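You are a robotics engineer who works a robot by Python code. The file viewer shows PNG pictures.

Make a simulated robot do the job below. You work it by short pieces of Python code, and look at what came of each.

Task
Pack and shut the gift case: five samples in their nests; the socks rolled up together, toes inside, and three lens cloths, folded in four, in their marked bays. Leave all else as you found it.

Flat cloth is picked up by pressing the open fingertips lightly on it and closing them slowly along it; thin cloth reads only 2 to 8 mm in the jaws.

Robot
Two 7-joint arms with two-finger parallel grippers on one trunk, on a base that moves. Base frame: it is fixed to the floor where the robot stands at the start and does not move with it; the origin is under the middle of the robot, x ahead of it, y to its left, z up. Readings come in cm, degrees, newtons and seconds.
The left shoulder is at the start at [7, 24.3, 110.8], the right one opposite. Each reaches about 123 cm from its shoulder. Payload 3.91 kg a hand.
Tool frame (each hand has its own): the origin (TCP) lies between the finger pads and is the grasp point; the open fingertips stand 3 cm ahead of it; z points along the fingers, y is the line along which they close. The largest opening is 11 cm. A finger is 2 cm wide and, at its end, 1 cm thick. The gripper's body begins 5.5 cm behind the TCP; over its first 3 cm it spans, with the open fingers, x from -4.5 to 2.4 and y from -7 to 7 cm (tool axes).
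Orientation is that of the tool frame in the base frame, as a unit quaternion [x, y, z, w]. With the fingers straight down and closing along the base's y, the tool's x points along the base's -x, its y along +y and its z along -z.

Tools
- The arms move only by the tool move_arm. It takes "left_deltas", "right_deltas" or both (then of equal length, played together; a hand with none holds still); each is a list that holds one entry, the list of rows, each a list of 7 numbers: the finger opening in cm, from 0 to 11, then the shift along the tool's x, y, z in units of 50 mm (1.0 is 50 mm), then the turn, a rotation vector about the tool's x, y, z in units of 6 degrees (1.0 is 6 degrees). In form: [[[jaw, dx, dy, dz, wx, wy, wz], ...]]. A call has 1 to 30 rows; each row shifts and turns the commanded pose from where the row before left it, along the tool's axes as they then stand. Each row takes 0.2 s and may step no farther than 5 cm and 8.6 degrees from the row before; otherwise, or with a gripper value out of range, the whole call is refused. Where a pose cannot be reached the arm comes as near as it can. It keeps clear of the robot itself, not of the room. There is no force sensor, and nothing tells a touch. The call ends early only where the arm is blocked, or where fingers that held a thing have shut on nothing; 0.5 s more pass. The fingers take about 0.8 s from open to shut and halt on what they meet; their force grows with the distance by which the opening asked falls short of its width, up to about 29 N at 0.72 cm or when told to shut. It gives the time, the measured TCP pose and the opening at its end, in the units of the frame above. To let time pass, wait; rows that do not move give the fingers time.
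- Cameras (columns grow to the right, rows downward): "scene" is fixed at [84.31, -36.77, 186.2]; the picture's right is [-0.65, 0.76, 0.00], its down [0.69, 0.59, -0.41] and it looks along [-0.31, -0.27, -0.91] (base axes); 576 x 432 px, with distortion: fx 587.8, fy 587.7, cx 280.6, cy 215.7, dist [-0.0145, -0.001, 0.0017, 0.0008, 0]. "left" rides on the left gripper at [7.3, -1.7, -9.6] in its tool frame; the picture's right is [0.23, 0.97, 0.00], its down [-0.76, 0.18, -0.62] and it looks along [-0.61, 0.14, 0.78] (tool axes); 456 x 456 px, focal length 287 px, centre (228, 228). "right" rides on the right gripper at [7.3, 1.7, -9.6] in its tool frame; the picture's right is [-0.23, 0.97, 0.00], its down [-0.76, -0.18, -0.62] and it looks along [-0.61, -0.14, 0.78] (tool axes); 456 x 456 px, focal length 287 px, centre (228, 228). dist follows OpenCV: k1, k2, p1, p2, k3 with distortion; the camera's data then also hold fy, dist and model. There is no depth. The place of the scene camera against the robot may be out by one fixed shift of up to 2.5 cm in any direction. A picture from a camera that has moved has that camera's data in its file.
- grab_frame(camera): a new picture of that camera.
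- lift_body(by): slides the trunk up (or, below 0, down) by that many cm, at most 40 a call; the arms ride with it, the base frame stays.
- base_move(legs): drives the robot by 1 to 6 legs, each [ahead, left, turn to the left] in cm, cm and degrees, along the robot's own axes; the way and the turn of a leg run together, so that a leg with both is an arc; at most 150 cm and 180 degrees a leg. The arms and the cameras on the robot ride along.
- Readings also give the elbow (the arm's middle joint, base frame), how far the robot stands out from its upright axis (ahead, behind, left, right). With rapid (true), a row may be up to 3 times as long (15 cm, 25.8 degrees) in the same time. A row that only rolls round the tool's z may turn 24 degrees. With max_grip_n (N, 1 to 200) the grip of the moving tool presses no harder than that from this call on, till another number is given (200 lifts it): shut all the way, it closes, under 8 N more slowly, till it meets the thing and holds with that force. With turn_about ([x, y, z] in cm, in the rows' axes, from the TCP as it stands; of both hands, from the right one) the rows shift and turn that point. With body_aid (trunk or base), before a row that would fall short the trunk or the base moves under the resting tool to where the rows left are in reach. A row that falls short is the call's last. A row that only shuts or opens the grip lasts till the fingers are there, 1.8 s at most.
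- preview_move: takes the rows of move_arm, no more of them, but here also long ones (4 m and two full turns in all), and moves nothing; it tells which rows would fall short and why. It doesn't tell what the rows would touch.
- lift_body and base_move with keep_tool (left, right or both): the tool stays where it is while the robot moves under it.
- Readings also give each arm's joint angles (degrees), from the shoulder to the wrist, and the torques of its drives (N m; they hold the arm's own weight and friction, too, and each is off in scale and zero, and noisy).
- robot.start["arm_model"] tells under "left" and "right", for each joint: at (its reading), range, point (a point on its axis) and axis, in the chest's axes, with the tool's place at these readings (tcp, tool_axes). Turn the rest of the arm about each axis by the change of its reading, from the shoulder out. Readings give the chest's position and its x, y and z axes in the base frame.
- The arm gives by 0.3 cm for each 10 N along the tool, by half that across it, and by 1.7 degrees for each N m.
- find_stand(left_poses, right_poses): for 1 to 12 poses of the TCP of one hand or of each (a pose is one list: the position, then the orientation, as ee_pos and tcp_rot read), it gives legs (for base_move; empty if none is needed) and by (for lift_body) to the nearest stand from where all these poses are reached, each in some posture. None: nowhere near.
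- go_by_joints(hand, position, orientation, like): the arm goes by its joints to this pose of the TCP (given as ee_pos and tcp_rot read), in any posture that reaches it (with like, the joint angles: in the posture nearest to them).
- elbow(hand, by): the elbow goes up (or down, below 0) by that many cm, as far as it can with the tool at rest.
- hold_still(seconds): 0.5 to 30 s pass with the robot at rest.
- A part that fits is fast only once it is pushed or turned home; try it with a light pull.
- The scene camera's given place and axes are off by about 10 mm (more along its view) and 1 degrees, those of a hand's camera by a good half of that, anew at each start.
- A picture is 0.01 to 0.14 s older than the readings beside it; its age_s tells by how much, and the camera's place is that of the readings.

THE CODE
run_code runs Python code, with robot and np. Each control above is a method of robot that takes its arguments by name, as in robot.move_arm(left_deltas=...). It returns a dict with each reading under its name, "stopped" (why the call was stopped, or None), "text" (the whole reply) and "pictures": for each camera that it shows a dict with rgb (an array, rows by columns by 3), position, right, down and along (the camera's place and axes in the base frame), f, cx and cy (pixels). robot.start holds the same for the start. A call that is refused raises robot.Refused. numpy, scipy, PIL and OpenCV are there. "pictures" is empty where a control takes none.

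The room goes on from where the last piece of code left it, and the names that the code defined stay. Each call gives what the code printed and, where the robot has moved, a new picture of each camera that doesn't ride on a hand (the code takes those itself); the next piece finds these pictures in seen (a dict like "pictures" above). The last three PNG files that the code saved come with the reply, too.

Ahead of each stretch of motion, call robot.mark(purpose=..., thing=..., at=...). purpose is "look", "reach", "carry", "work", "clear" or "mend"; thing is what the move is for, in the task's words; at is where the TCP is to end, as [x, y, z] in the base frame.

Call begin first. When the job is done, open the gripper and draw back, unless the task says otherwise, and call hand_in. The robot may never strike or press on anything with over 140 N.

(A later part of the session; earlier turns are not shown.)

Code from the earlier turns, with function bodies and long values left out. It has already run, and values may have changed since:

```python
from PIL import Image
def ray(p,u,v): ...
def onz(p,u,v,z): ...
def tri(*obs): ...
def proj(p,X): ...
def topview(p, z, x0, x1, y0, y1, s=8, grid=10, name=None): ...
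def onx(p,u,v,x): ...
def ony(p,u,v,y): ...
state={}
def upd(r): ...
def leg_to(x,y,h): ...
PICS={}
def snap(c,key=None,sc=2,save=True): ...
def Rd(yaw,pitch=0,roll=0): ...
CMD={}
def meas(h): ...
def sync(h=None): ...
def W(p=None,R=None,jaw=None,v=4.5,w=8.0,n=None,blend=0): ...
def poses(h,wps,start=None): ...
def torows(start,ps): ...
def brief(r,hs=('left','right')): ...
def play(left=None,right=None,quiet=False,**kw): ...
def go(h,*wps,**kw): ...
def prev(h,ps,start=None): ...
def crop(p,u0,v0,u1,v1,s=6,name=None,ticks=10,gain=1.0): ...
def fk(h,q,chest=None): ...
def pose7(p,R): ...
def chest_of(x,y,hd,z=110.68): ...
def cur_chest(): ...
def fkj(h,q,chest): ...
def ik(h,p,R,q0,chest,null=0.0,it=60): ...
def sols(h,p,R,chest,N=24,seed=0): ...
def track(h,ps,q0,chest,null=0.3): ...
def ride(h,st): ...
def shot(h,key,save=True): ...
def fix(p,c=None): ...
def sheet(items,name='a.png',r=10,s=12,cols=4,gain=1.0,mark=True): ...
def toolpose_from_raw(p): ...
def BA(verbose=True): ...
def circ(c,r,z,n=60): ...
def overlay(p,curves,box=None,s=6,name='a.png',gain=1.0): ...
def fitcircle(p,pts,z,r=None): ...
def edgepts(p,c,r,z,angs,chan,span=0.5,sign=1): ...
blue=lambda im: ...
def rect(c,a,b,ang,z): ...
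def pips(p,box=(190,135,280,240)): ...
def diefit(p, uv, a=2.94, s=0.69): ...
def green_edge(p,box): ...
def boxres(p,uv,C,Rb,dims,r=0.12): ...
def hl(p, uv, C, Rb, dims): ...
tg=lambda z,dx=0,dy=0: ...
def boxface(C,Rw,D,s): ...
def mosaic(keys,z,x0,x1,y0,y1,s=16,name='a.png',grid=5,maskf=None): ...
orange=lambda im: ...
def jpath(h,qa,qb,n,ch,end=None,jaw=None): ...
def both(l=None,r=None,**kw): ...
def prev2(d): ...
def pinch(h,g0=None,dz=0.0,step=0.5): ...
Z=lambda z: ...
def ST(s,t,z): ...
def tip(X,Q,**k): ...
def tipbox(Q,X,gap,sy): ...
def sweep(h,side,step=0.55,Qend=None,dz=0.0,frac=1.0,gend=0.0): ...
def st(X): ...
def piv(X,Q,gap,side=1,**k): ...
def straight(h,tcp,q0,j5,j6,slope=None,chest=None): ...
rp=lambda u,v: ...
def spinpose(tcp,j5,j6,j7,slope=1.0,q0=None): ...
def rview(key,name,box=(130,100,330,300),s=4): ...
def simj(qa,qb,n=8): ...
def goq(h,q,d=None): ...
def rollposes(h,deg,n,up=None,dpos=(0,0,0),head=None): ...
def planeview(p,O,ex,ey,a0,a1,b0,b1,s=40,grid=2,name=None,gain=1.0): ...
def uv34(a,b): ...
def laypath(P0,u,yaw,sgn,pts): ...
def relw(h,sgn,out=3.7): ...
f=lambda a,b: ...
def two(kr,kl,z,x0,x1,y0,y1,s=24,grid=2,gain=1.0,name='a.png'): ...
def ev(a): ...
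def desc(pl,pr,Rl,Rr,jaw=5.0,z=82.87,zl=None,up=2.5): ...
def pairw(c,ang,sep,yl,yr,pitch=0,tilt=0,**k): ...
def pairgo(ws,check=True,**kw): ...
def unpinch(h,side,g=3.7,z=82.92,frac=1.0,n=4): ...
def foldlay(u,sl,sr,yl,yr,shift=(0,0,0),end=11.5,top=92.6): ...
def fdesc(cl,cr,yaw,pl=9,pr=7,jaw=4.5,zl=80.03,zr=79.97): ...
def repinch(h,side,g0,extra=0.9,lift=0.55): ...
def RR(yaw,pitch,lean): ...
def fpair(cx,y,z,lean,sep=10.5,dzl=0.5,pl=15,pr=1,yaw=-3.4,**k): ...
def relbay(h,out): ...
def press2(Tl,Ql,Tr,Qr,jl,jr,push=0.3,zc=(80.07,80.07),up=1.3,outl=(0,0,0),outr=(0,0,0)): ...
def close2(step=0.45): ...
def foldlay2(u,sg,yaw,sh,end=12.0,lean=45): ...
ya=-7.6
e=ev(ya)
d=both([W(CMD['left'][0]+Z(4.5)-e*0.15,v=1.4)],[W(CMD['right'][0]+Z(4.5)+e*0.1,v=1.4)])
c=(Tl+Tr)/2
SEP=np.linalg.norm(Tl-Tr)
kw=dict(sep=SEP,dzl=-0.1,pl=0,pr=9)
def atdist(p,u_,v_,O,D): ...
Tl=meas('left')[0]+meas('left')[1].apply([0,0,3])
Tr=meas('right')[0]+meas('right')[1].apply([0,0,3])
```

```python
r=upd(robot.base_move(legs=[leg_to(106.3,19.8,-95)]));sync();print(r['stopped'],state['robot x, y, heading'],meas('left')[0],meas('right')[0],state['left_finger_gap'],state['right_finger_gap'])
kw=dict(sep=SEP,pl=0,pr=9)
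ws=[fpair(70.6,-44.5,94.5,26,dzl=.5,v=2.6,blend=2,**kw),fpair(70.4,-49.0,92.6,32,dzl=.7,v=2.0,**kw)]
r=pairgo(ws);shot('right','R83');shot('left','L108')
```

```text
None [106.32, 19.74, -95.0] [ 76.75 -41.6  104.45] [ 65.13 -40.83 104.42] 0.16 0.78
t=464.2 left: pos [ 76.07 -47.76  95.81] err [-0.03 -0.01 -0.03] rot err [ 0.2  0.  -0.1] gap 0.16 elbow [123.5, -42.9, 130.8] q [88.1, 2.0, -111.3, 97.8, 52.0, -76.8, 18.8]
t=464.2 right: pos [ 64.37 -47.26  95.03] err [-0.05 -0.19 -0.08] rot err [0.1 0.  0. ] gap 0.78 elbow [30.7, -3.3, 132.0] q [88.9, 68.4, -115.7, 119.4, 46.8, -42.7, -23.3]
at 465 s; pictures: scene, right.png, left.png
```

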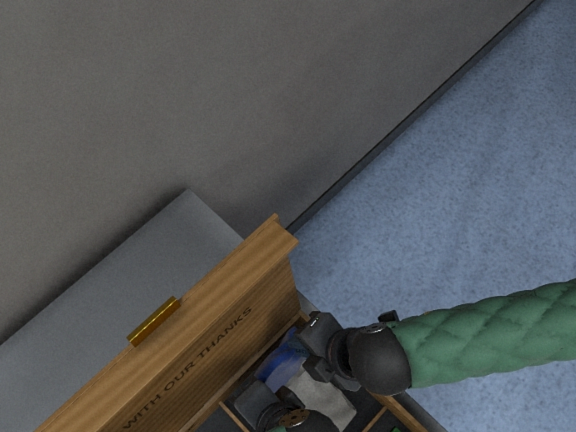

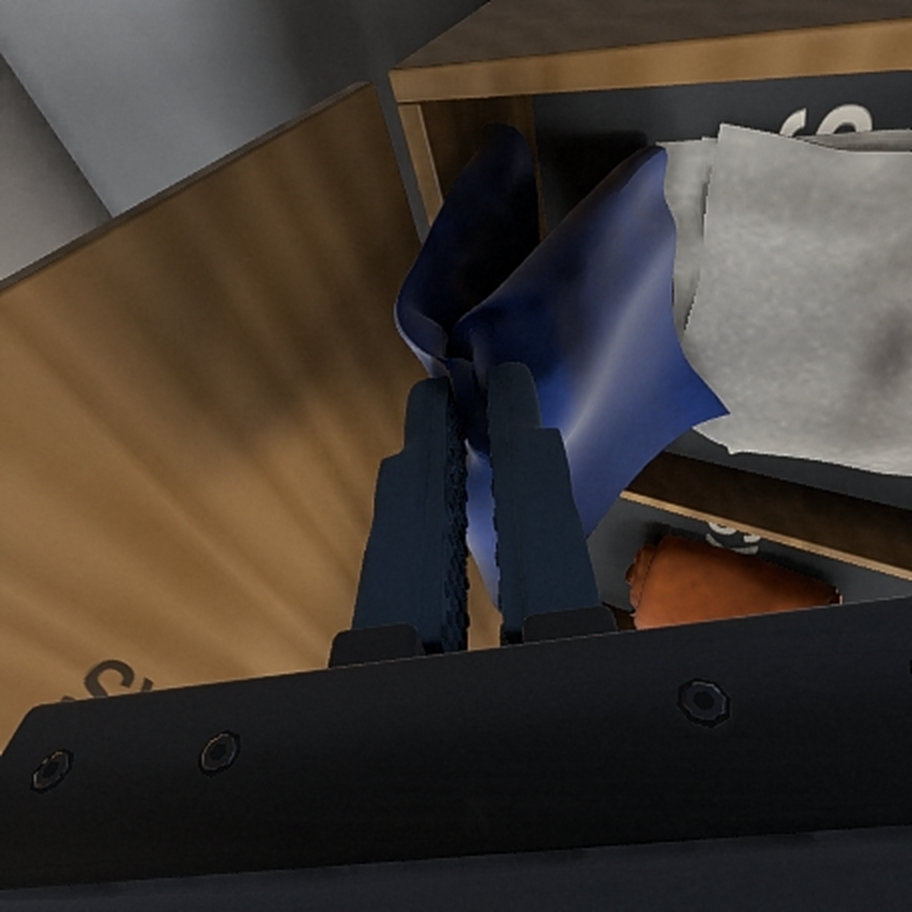

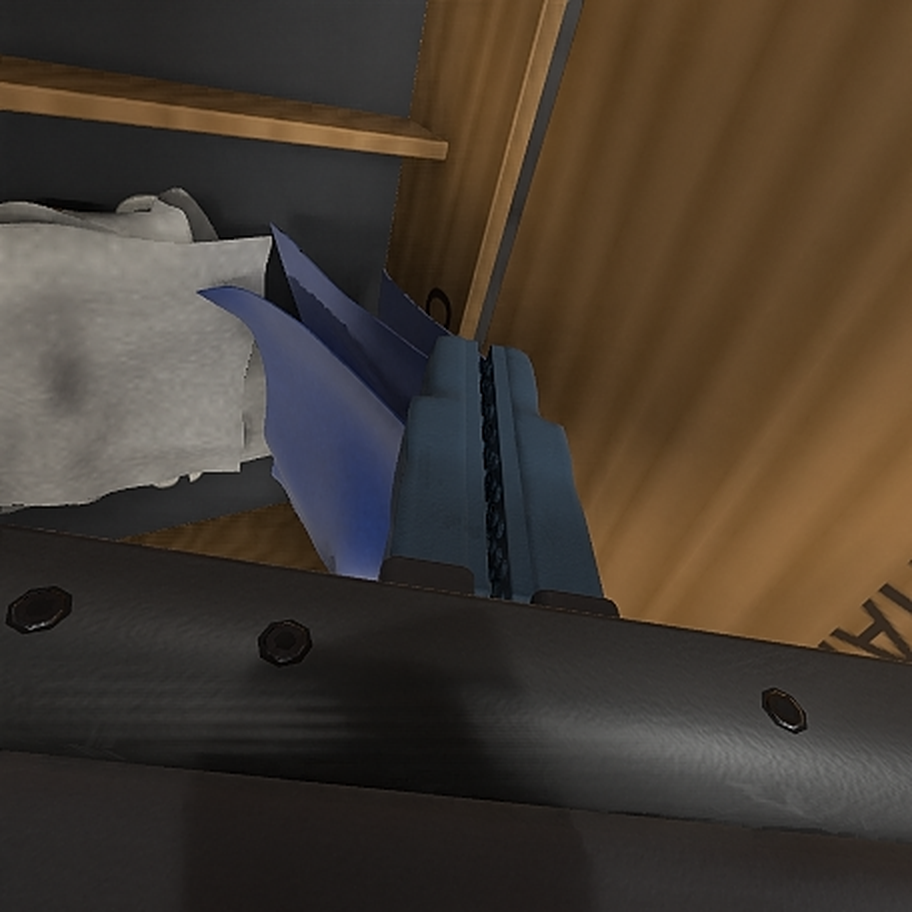

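```python
print(tri((PICS['R83'],729/2,413/2),(PICS['L108'],199/2,291/2)))
Tl=meas('left')[0]+meas('left')[1].apply([0,0,3]);Tr=meas('right')[0]+meas('right')[1].apply([0,0,3]);print(Tl,Tr)
for z in (81.3,82,82.7):
    print(z,[onz(PICS['R83'],a/2,b/2,z).round(1)[:2] for a,b in ((660,148),(505,125))],[onz(PICS['L108'],a/2,b/2,z).round(1)[:2] for a,b in ((271,224),(385,269))])
print(tri((PICS['R83'],721/2,124/2),(PICS['L108'],241/2,471/2)),tri((PICS['R83'],731/2,452/2),(PICS['L108'],178/2,189/2)))
```

```text
(array([ 73.54, -44.87,  82.69]), [0.08, 0.08])
[ 75.97778882 -49.33941658  93.26109036] [ 64.74359467 -48.86142099  92.52084121]
81.3 [array([ 63.6, -47.8]), array([ 62.4, -53.3])] [array([ 75.3, -48. ]), array([ 73.2, -52.9])]
82 [array([ 63.3, -47.5]), array([ 62.1, -52.8])] [array([ 75.5, -47.8]), array([ 73.6, -52.5])]
82.7 [array([ 63. , -47.3]), array([ 61.9, -52.4])] [array([ 75.8, -47.5]), array([ 73.9, -52.1])]
(array([ 63.11, -46.11,  81.  ]), [0.11, 0.11]) (array([ 76.69, -44.77,  81.93]), [0.05, 0.05])
at 465 s; pictures: none, as the robot has not moved
```

```python
ws=[fpair(70.3,-51.1,92.5,32,dzl=.5,n=2,blend=.5,**kw),fpair(70.3,-50.8,91.2,32,dzl=.3,n=1,blend=.5,**kw),fpair(70.4,-47.8,90.9,31,dzl=.3,v=1.8,blend=1.5,**kw),
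    fpair(70.6,-43.8,89.6,29,dzl=.3,v=1.8,blend=1.5,**kw),fpair(70.8,-40.3,86.8,26,dzl=.2,v=1.8,**kw)]
r=pairgo(ws);shot('right','R84');shot('left','L109')
```

```text
t=467.9 left: pos [ 76.48 -39.3   89.66] err [-0.    0.02 -0.04] rot err [-0.2 -0.2  0.1] gap 0.16 elbow [122.5, -42.3, 125.8] q [82.9, 0.9, -113.0, 101.7, 51.4, -78.1, 23.8]
t=467.9 right: pos [ 64.73 -38.76  89.38] err [-0.07 -0.12 -0.08] rot err [0.3 0.2 0. ] gap 0.78 elbow [29.7, 0.0, 130.1] q [84.0, 71.7, -118.0, 124.2, 43.2, -43.8, -20.8]
at 468 s; pictures: scene, right.png, left.png
```

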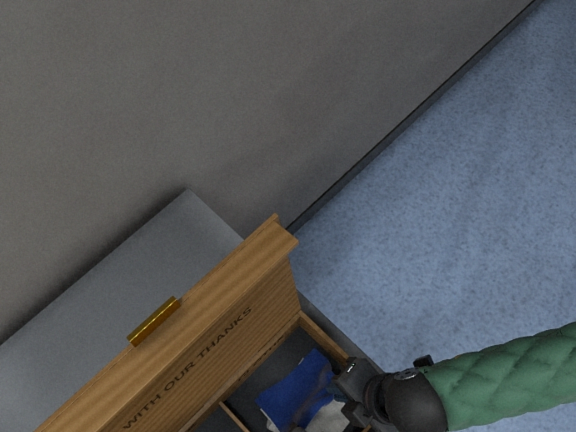

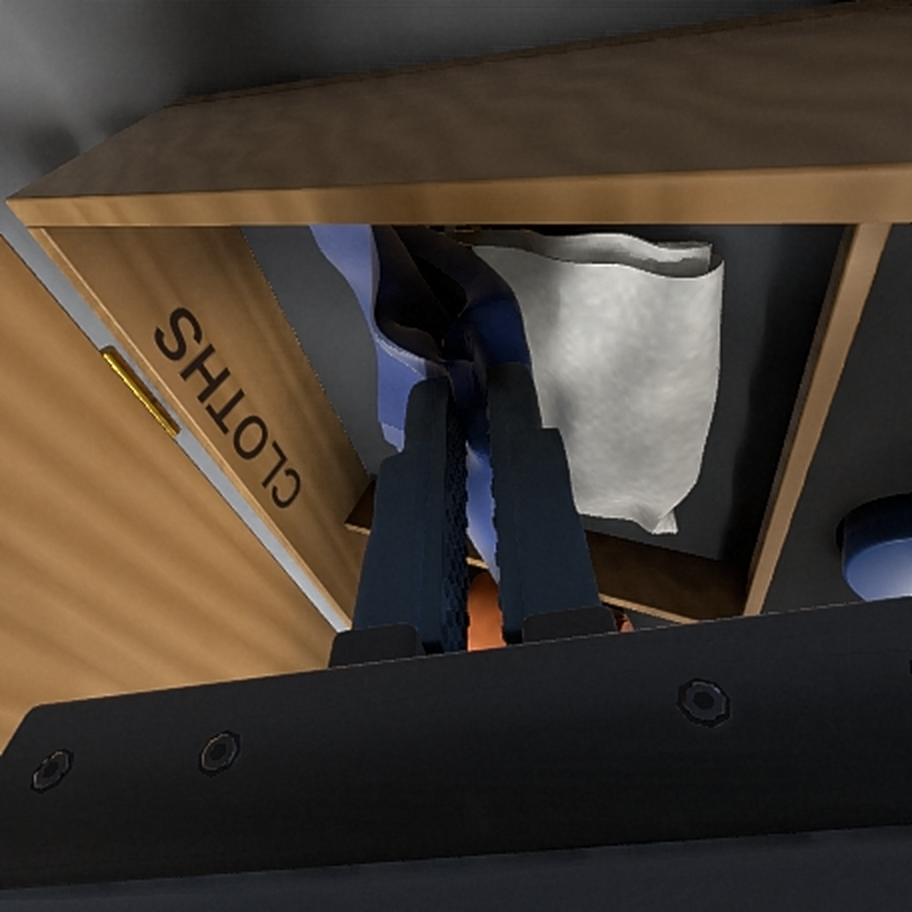

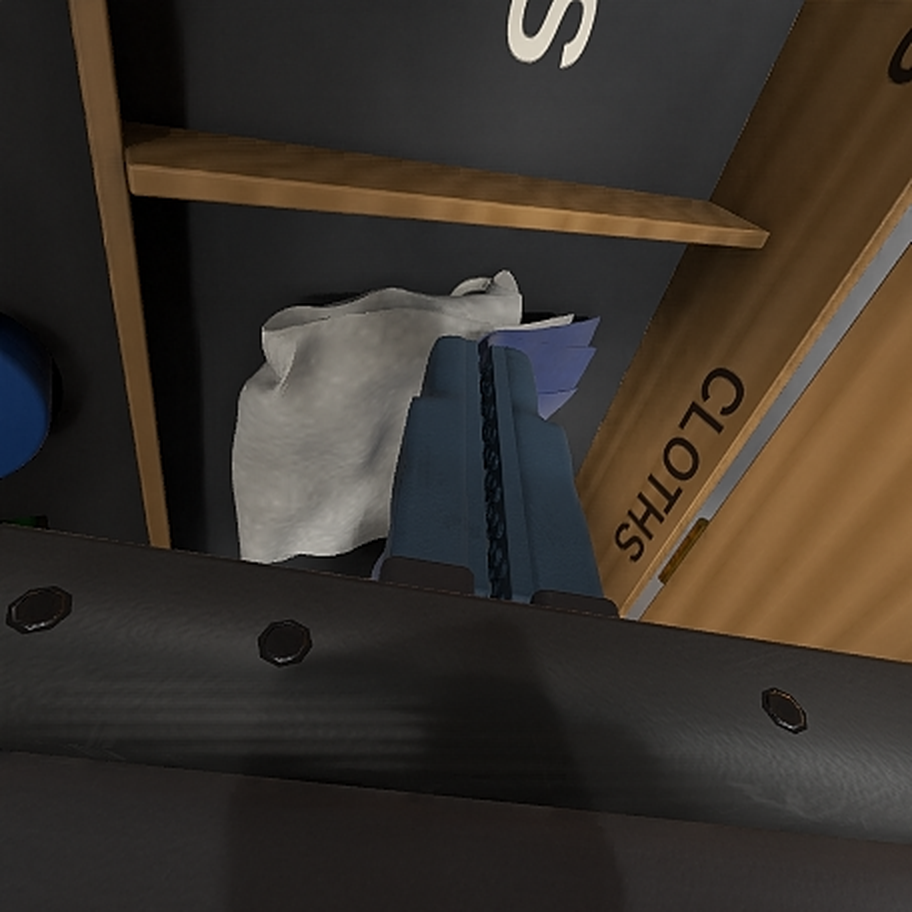

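```python
r=pairgo([fpair(71.0,-37.2,82.9,22,dzl=0.0,v=1.7,**kw)])
l=relbay('left',1.2)+[W([83,-39,99],Rd(176.6,0),jaw=4.5,n=4)]
r=relbay('right',-1.8)+[W([61,-38,99],Rd(-3.4,0),jaw=4.5,n=4)]
d=both(l,r);t=prev2(d);print(t)
if 'short' not in t:
    robot.mark(purpose='clear',thing='blue lens cloth',at=[61,-38,99])
    play(**d);shot('right','R85');shot('left','L110')
    p=robot.grab_frame(camera='scene')['pictures']['scene'];crop(p,220,310,400,432,5,'a.png',ticks=0,gain=1.5)
```

```text
t=469.0 left: pos [ 76.69 -36.38  85.63] err [ 0.02  0.03 -0.05] rot err [-0.  -0.3  0. ] gap 0.16 elbow [122.1, -41.7, 123.0] q [80.0, 0.3, -114.3, 101.2, 52.3, -76.4, 24.5]
t=469.0 right: pos [ 64.9  -35.88  85.59] err [-0.09 -0.15 -0.06] rot err [0.1 0.3 0. ] gap 0.78 elbow [29.9, -0.3, 129.2] q [82.0, 71.2, -120.1, 123.8, 43.6, -43.5, -20.5]
every row is in reach
t=472.2 left: pos [ 82.99 -39.04  98.99] err [-0.01 -0.04 -0.01] rot err [-0.  -0.3  0.2] gap 4.46 elbow [132.4, -43.1, 129.0] q [85.7, 11.6, -102.2, 105.5, 81.7, -78.1, 6.9]
t=472.2 right: pos [ 60.96 -38.12  98.94] err [-0.04 -0.12 -0.06] rot err [ 0.1 -0.1 -0.1] gap 4.49 elbow [30.1, -1.7, 135.3] q [98.4, 70.2, -118.1, 120.8, 81.3, -71.0, -40.4]
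at 472 s; pictures: scene, right.png, left.png, a.png
```

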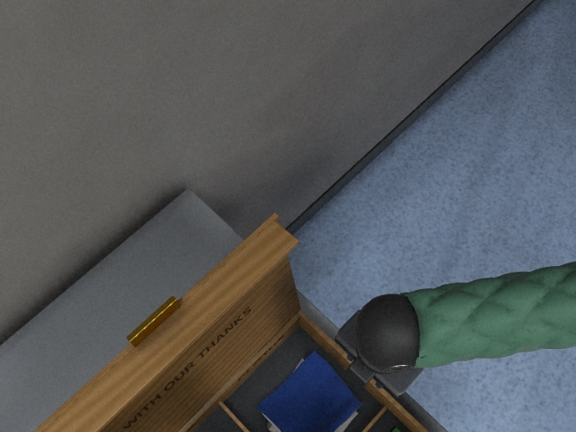

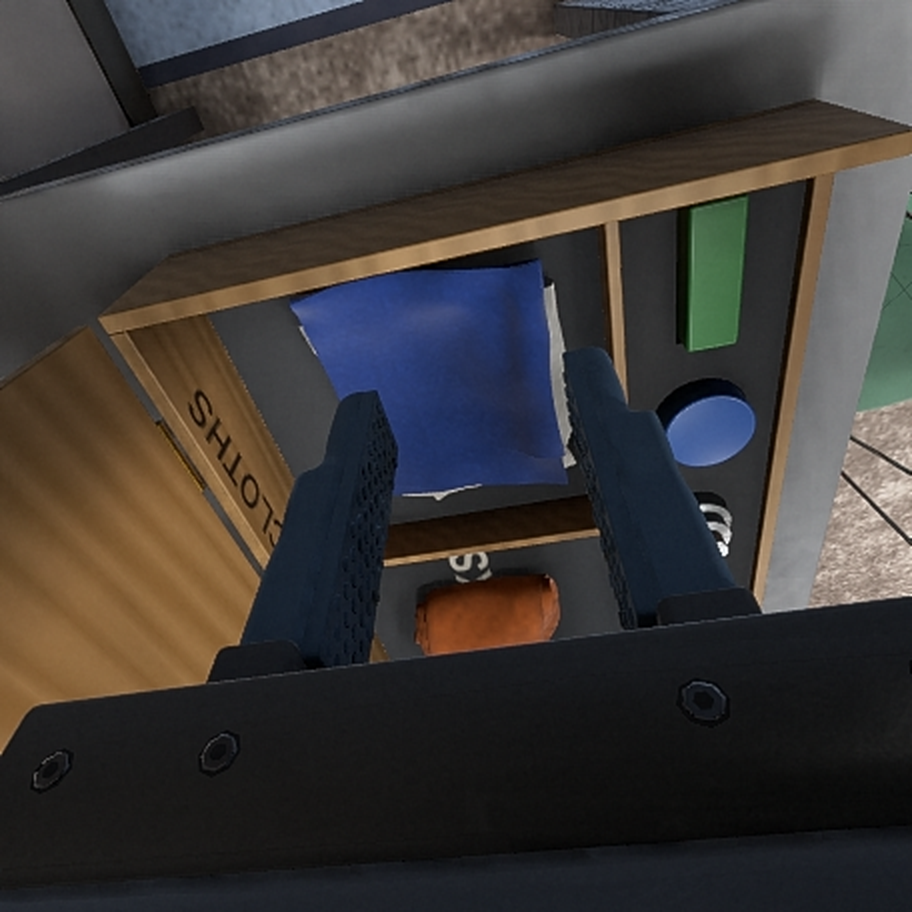

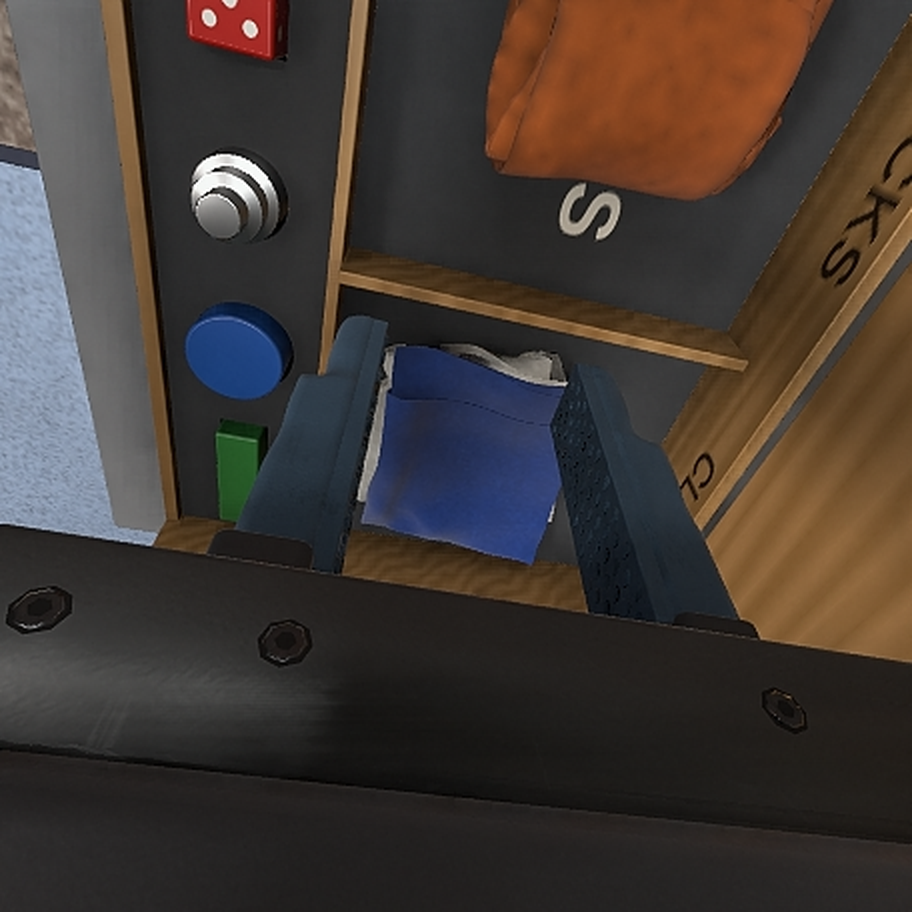

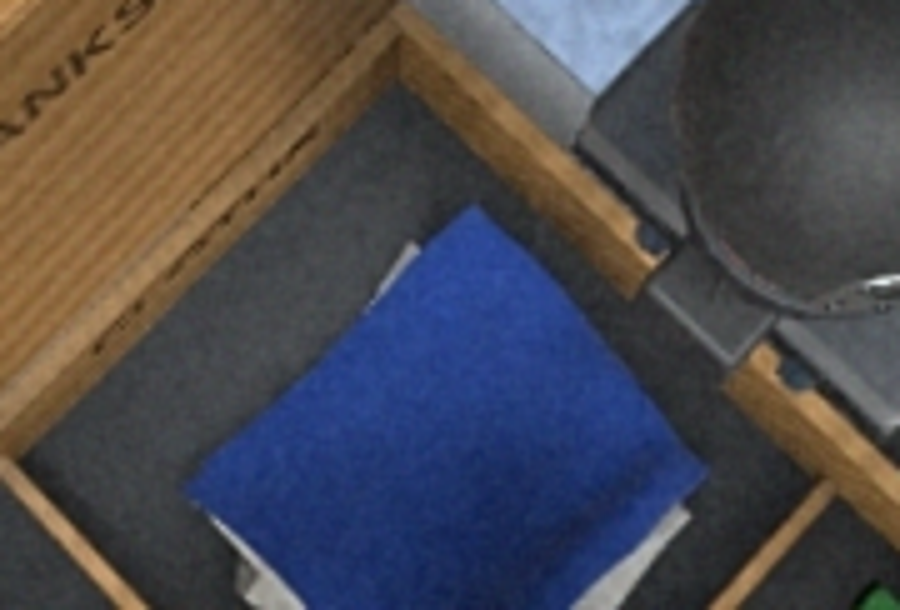

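```python
for a,b in (((541,262),(361,521)),((291,301),(532,565)),((566,484),(397,346))):
    print(tri((PICS['R85'],a[0]/2,a[1]/2),(PICS['L110'],b[0]/2,b[1]/2)))
crop(PICS['L77'],160,45,300,225,6,'a.png',ticks=0,gain=1.6)
crop(PICS['L79'],300,0,456,130,5,None,ticks=0,gain=1.6).rotate(180).save('b.png')
crop(PICS['L2'],315,125,390,190,12,'c.png',ticks=0,gain=1.5)
```

```text
(array([ 63.3 , -35.51,  82.38]), [0.08, 0.08])
(array([ 61.71, -47.09,  82.91]), [0.11, 0.11])
(array([ 76.44, -36.57,  82.96]), [0.03, 0.03])
at 472 s; pictures: a.png, b.png, c.png
```

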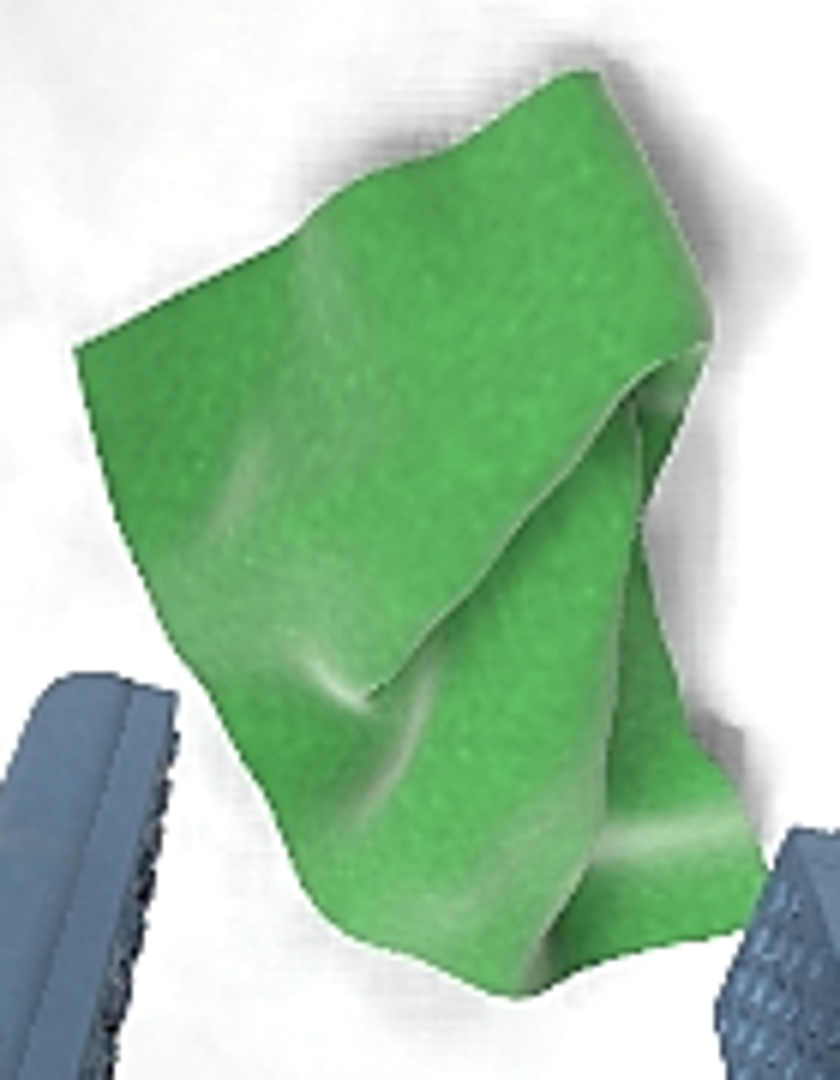

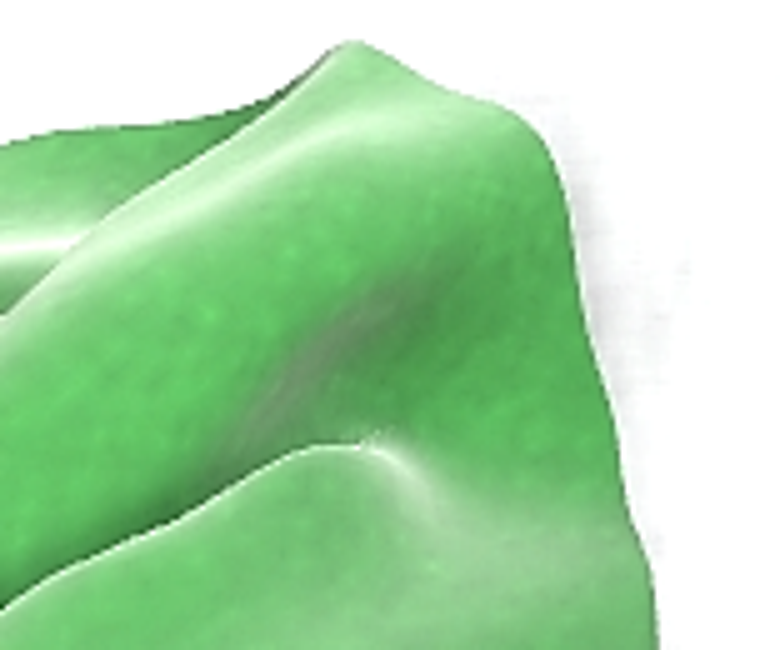

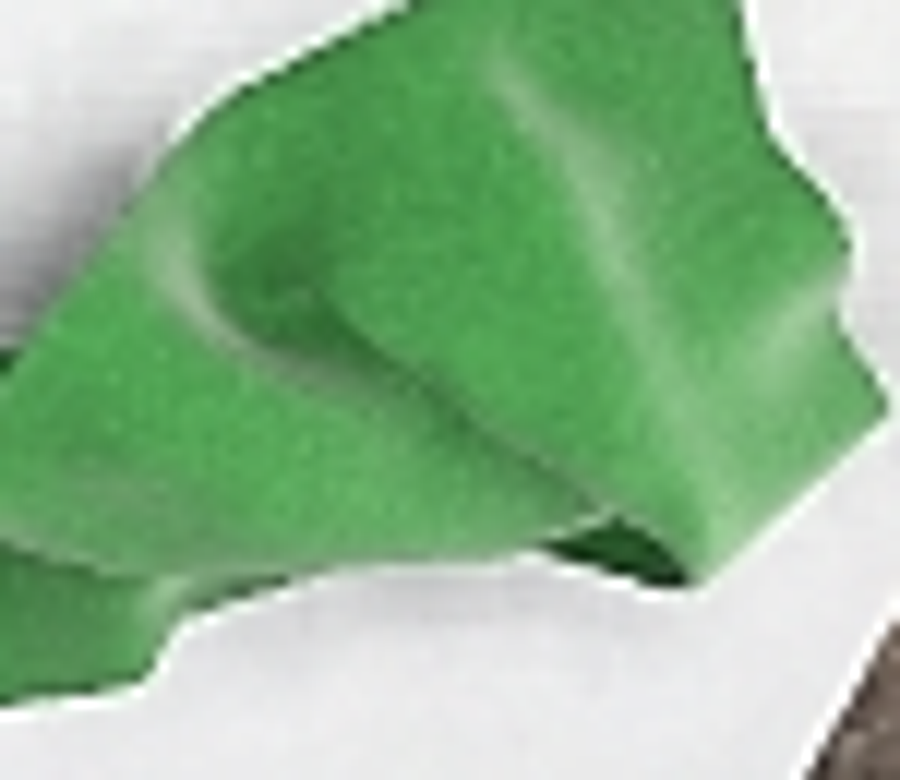

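```python
robot.mark(purpose='reach',thing='green lens cloth',at=[186.8,-53.7,83])
r=upd(robot.base_move(legs=[leg_to(165,16.0,-95)]));sync();print(r['stopped'],state['robot x, y, heading'],meas('left')[0],meas('right')[0])
d=both([W([197,-37,96],Rd(-65),jaw=3.6)],[W([182.5,-56,96],Rd(27),jaw=3.6)])
t=prev2(d);print(t,len(d['left']))
if 'short' not in t:
    play(**d);shot('right','R86');shot('left','L111');two('R86','L111',80.1,178,208,-62,-34,s=20,grid=2,gain=1.3)
```

```text
None [164.88, 15.71, -95.4] [141.15 -43.    99.07] [119.16 -42.04  99.03]
every row is in reach 15
t=479.9 left: pos [197.23 -36.95  95.89] err [ 0.23  0.05 -0.11] rot err [ 0.3 -0.  -0.1] gap 3.56 elbow [238.7, -12.7, 130.1] q [79.9, 77.9, -104.6, 134.8, 70.2, -74.2, 90.4]
t=479.9 right: pos [182.69 -55.84  95.92] err [ 0.19  0.16 -0.08] rot err [-0.1  0.1 -0.1] gap 3.59 elbow [136.0, -42.8, 130.8] q [88.1, 2.5, -107.3, 87.3, 88.4, -72.3, -37.1]
at 480 s; pictures: scene, right.png, left.png, a.png
```

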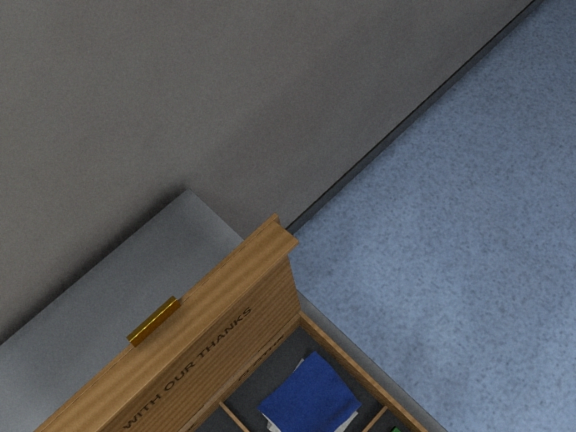

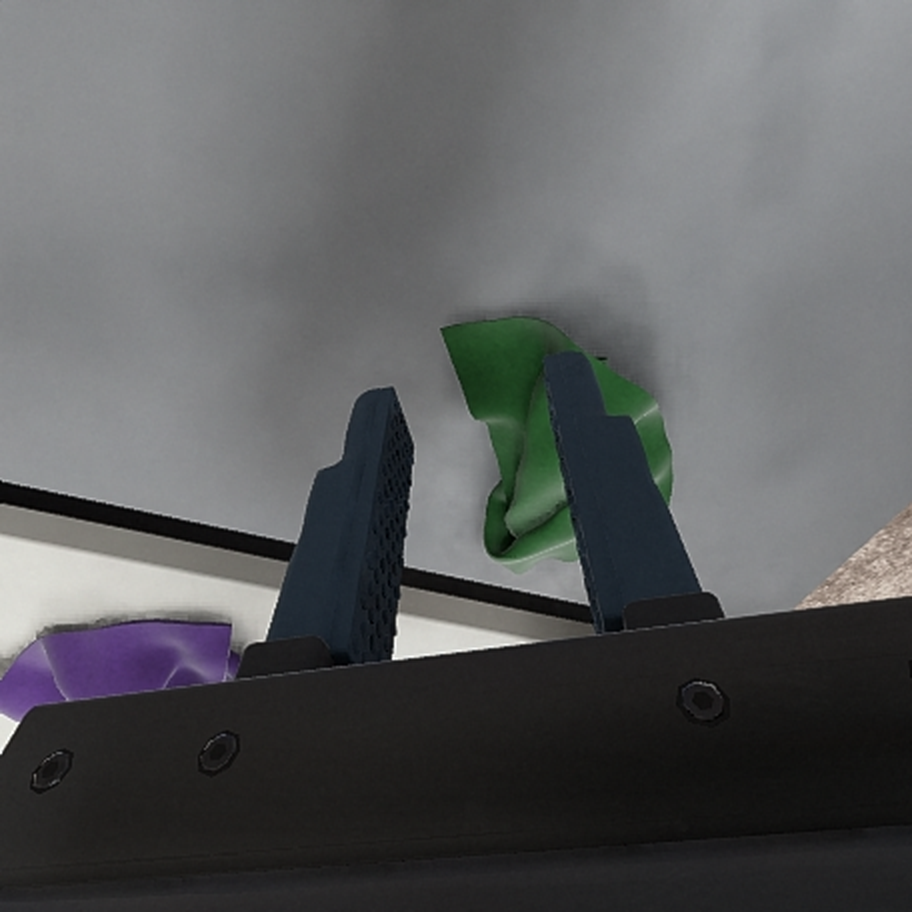

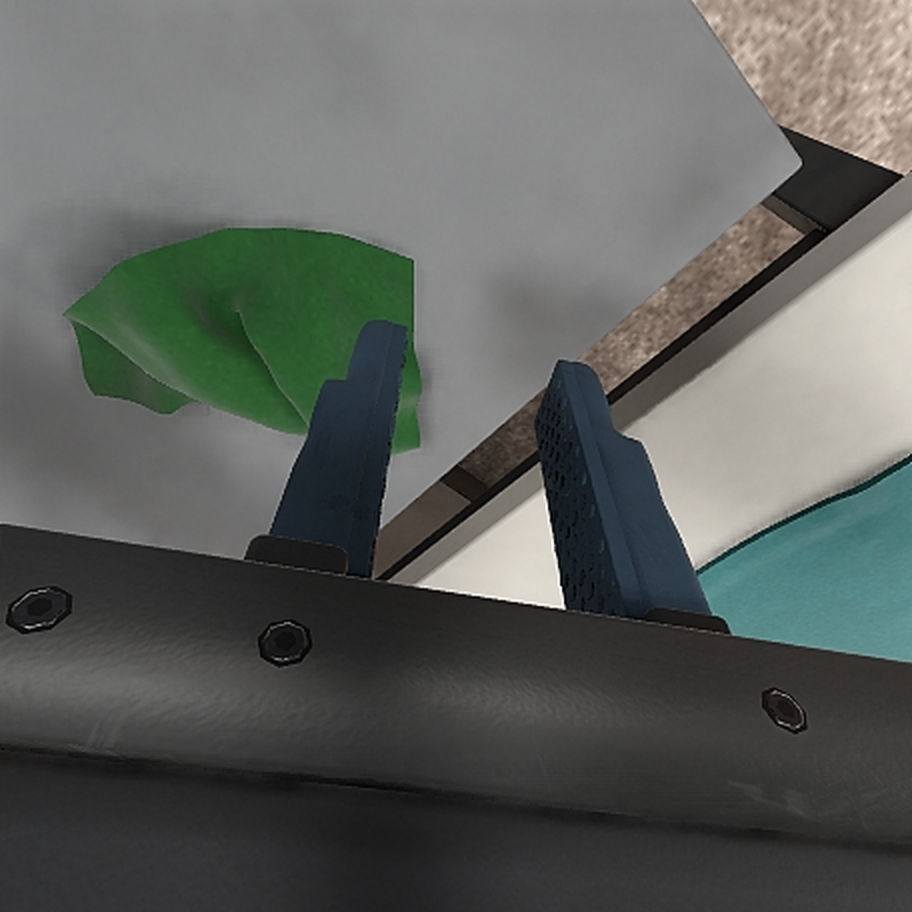

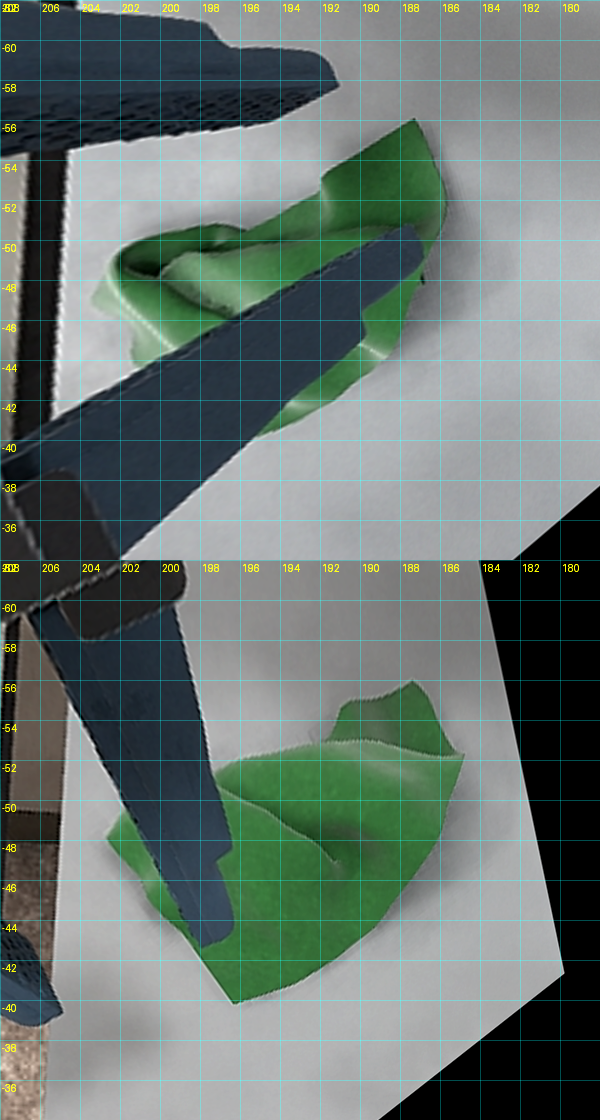

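```python
cR=np.array([187.3,-56.05,0])+ev(113)*2.3+ev(23)*0.65
cL=np.array([196.35,-39.85,0])+ev(199)*2.6+ev(289)*0.75
print(cL,cR)
r=press2(cL,Rd(-71),cR,Rd(23,3),3.5,3.3,push=0.27,zc=(80.07,80.1),up=2.5)
if r:
    shot('right','R87',save=False);shot('left','L112',save=False)
    a=crop(PICS['R87'],140,120,340,270,4,None,ticks=0,gain=1.5);b=crop(PICS['L112'],140,120,340,270,4,None,ticks=0,gain=1.5)
    im=Image.new('RGB',(800,1200));im.paste(a,(0,0));im.paste(b,(0,600));im.save('a.png')
```

```text
[194.13582782 -41.40561613   0.        ] [186.99964656 -53.6788636    0.        ]
err [ 0.02 -0.03 -0.08] [-0.03  0.07 -0.04]
t=482.7 left: pos [194.08 -41.4   83.08] err [-0.03 -0.03  0.2 ] rot err [ 0.  -0.2 -0.3] gap 3.56 elbow [234.0, -21.0, 125.2] q [72.1, 66.5, -108.8, 122.4, 62.3, -65.2, 88.1]
t=482.7 right: pos [186.87 -53.7   83.04] err [-0.01  0.11  0.18] rot err [-0.1  0.2 -0.3] gap 3.27 elbow [140.8, -41.69, 121.8] q [78.4, -2.6, -110.8, 79.2, 82.9, -65.6, -33.6]
at 483 s; pictures: scene, a.png
```

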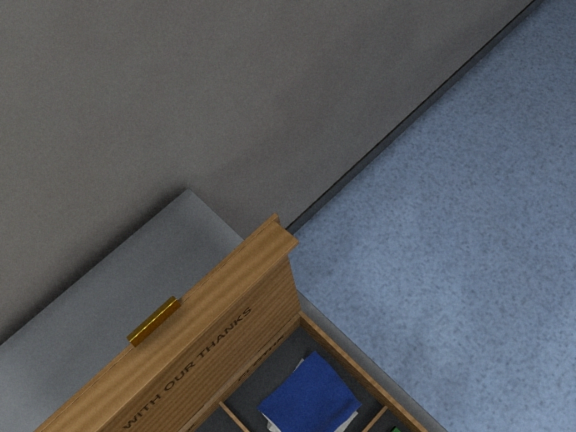

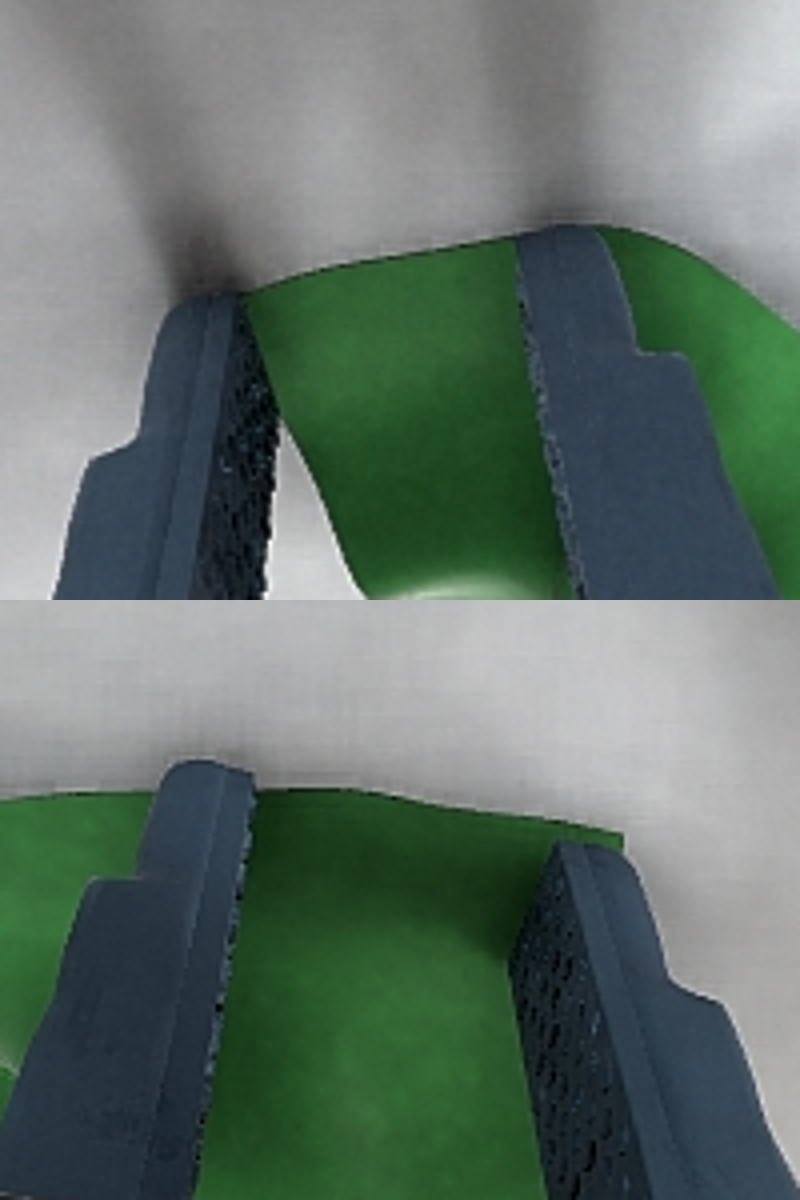

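```python
close2();shot('right','R88');shot('left','L113')
```

```text
t=490.2 left: pos [194.05 -41.46  83.09] err [-0.06 -0.09  0.21] rot err [0. 0. 0.] gap 0.35 elbow [233.9, -21.0, 125.2] q [72.0, 66.5, -108.7, 122.2, 62.6, -65.2, 87.4]
t=490.2 right: pos [186.89 -53.7   83.04] err [0.01 0.11 0.18] rot err [-0.1 -0.1 -0.3] gap 0.18 elbow [140.7, -41.6, 121.6] q [78.2, -2.5, -110.6, 79.1, 82.9, -65.5, -33.9]
at 490 s; pictures: scene, right.png, left.png
```

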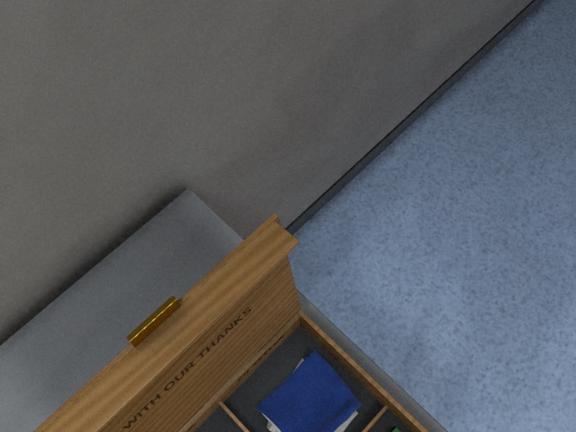

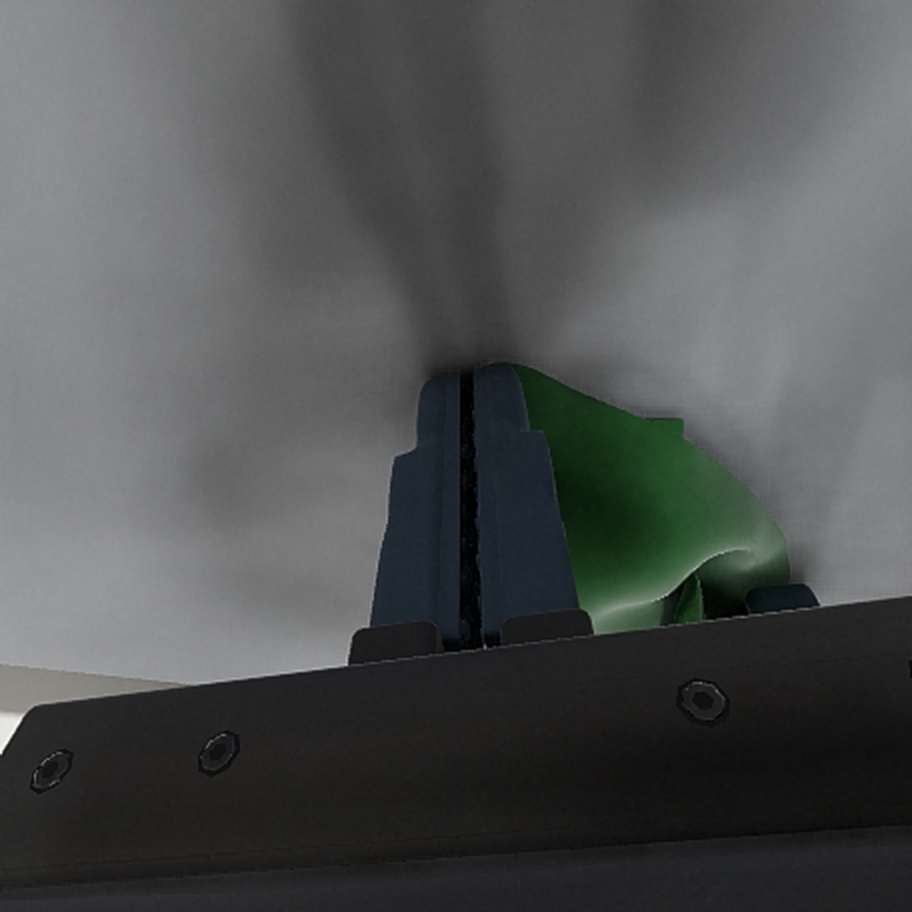

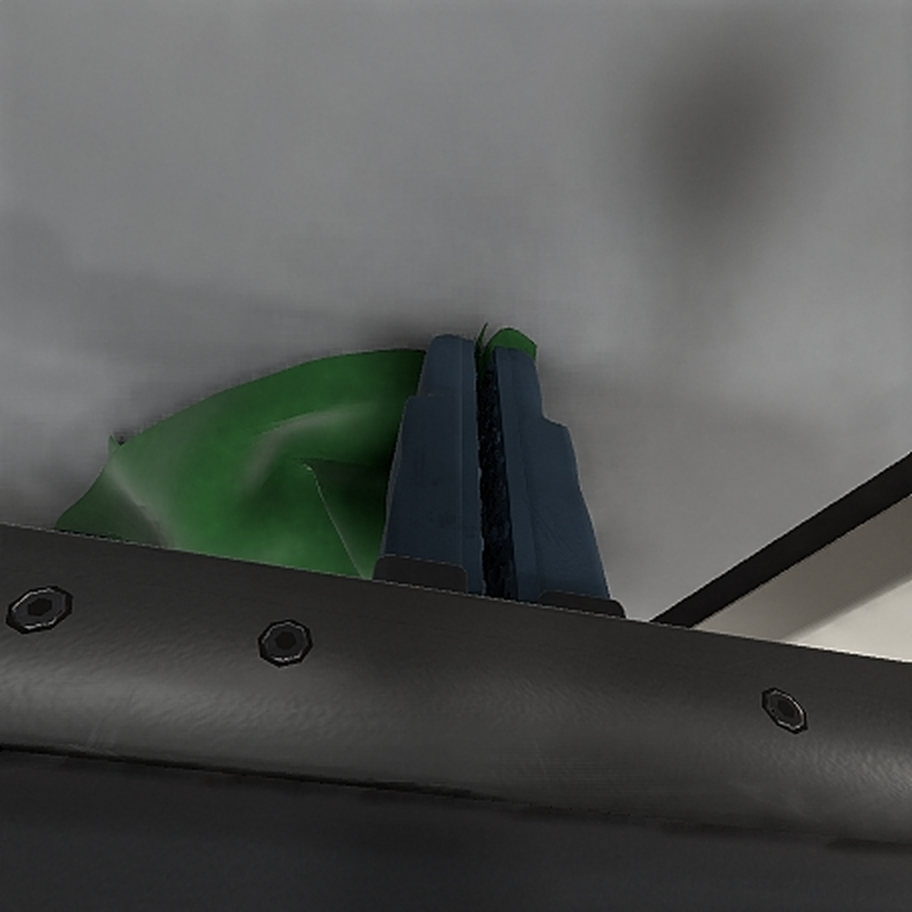

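```python
Tl=CMD['left'][0]+CMD['left'][1].apply([0,0,3]);Tr=CMD['right'][0]+CMD['right'][1].apply([0,0,3]);c0=(Tl+Tr)/2;dv=Tl-Tr;a0=np.degrees(np.arctan2(dv[1],dv[0]));print(c0,a0,np.linalg.norm(dv))
ws=[pairw(c0+[-0.3,0,4],a0-2,14.4,-69,17,0,1,v=2,blend=2),
    pairw([182,-52,100],33,15.6,-70,-35,0,5,v=3.5,blend=6),
    pairw([167,-60,107.5],-3,16.4,-93,-93,0,7,v=3.5)]
robot.mark(purpose='work',thing='green lens cloth',at=[158.5,-34,83.2])
r=pairgo(ws);shot('right','R89');shot('left','L114')
```

```text
[190.56821113 -47.56015367  79.8729443 ] 60.206861557171784 14.263070764238286
t=494.0 left: pos [175.64 -60.47 110.46] err [ 0.09 -0.02 -0.02] rot err [ 0.3 -0.  -0.2] gap 0.16 elbow [222.0, -35.7, 134.1] q [90.9, 48.0, -95.2, 108.8, 91.8, -78.8, 62.9]
t=494.0 right: pos [158.47 -59.6  110.49] err [ 0.02 -0.05  0.01] rot err [ 0.4  0.1 -0.1] gap 0.18 elbow [112.4, -35.4, 138.7] q [96.6, 28.8, -102.3, 102.0, 95.8, -73.5, 69.2]
at 495 s; pictures: scene, right.png, left.png
```

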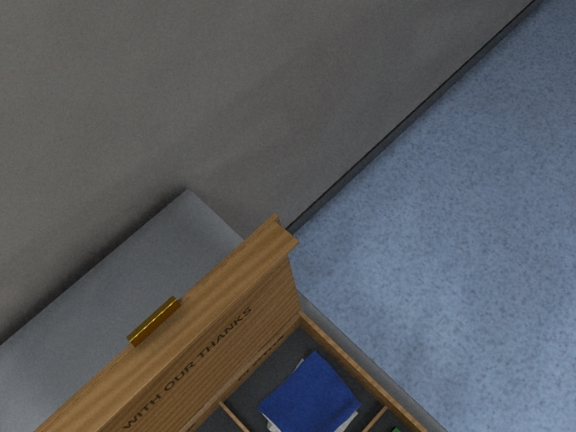

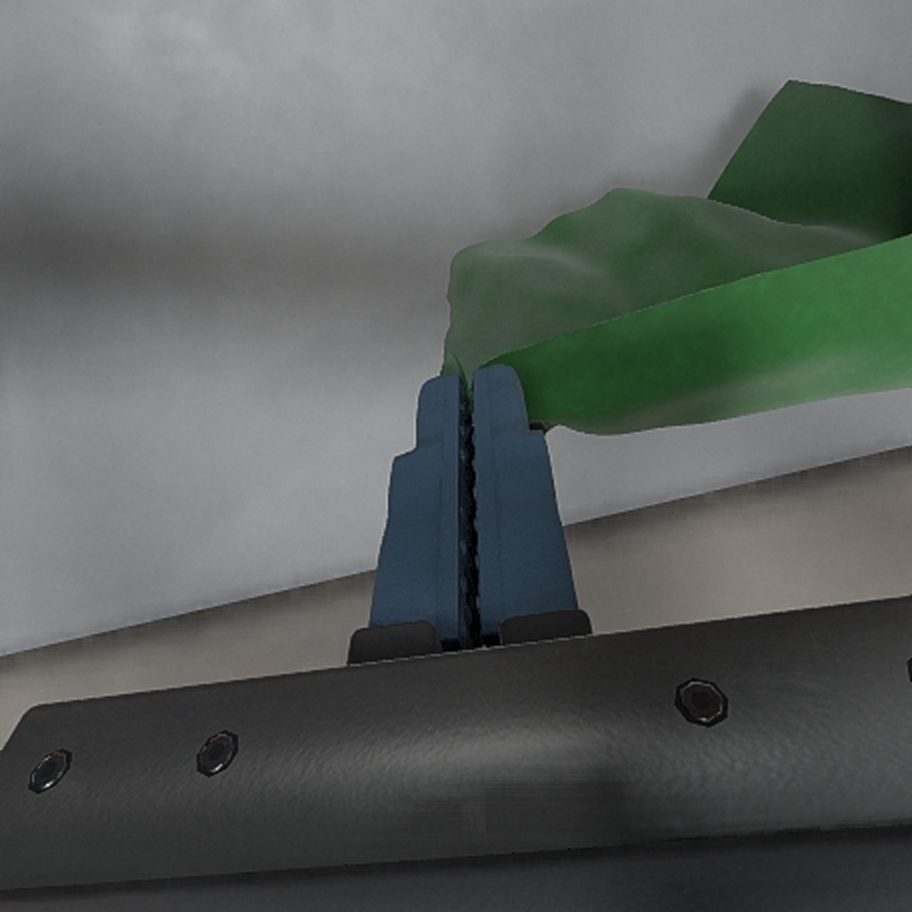

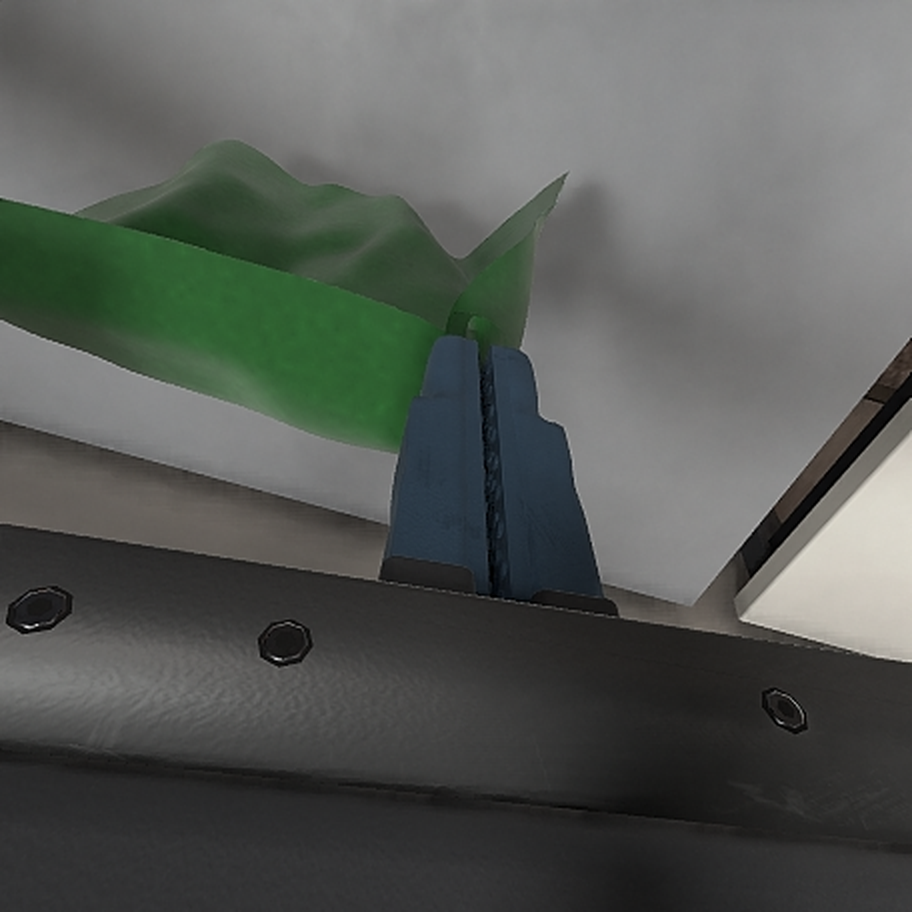

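```python
print(tri((PICS['R89'],790/2,81/2),(PICS['L114'],568/2,172/2)))
print(tri((PICS['R89'],618/2,187/2),(PICS['L114'],232/2,140/2)))
```

```text
(array([177.53, -58.99,  88.73]), [0.25, 0.25])
(array([165.56, -58.15,  99.49]), [0.04, 0.04])
at 495 s; pictures: none, as the robot has not moved
```

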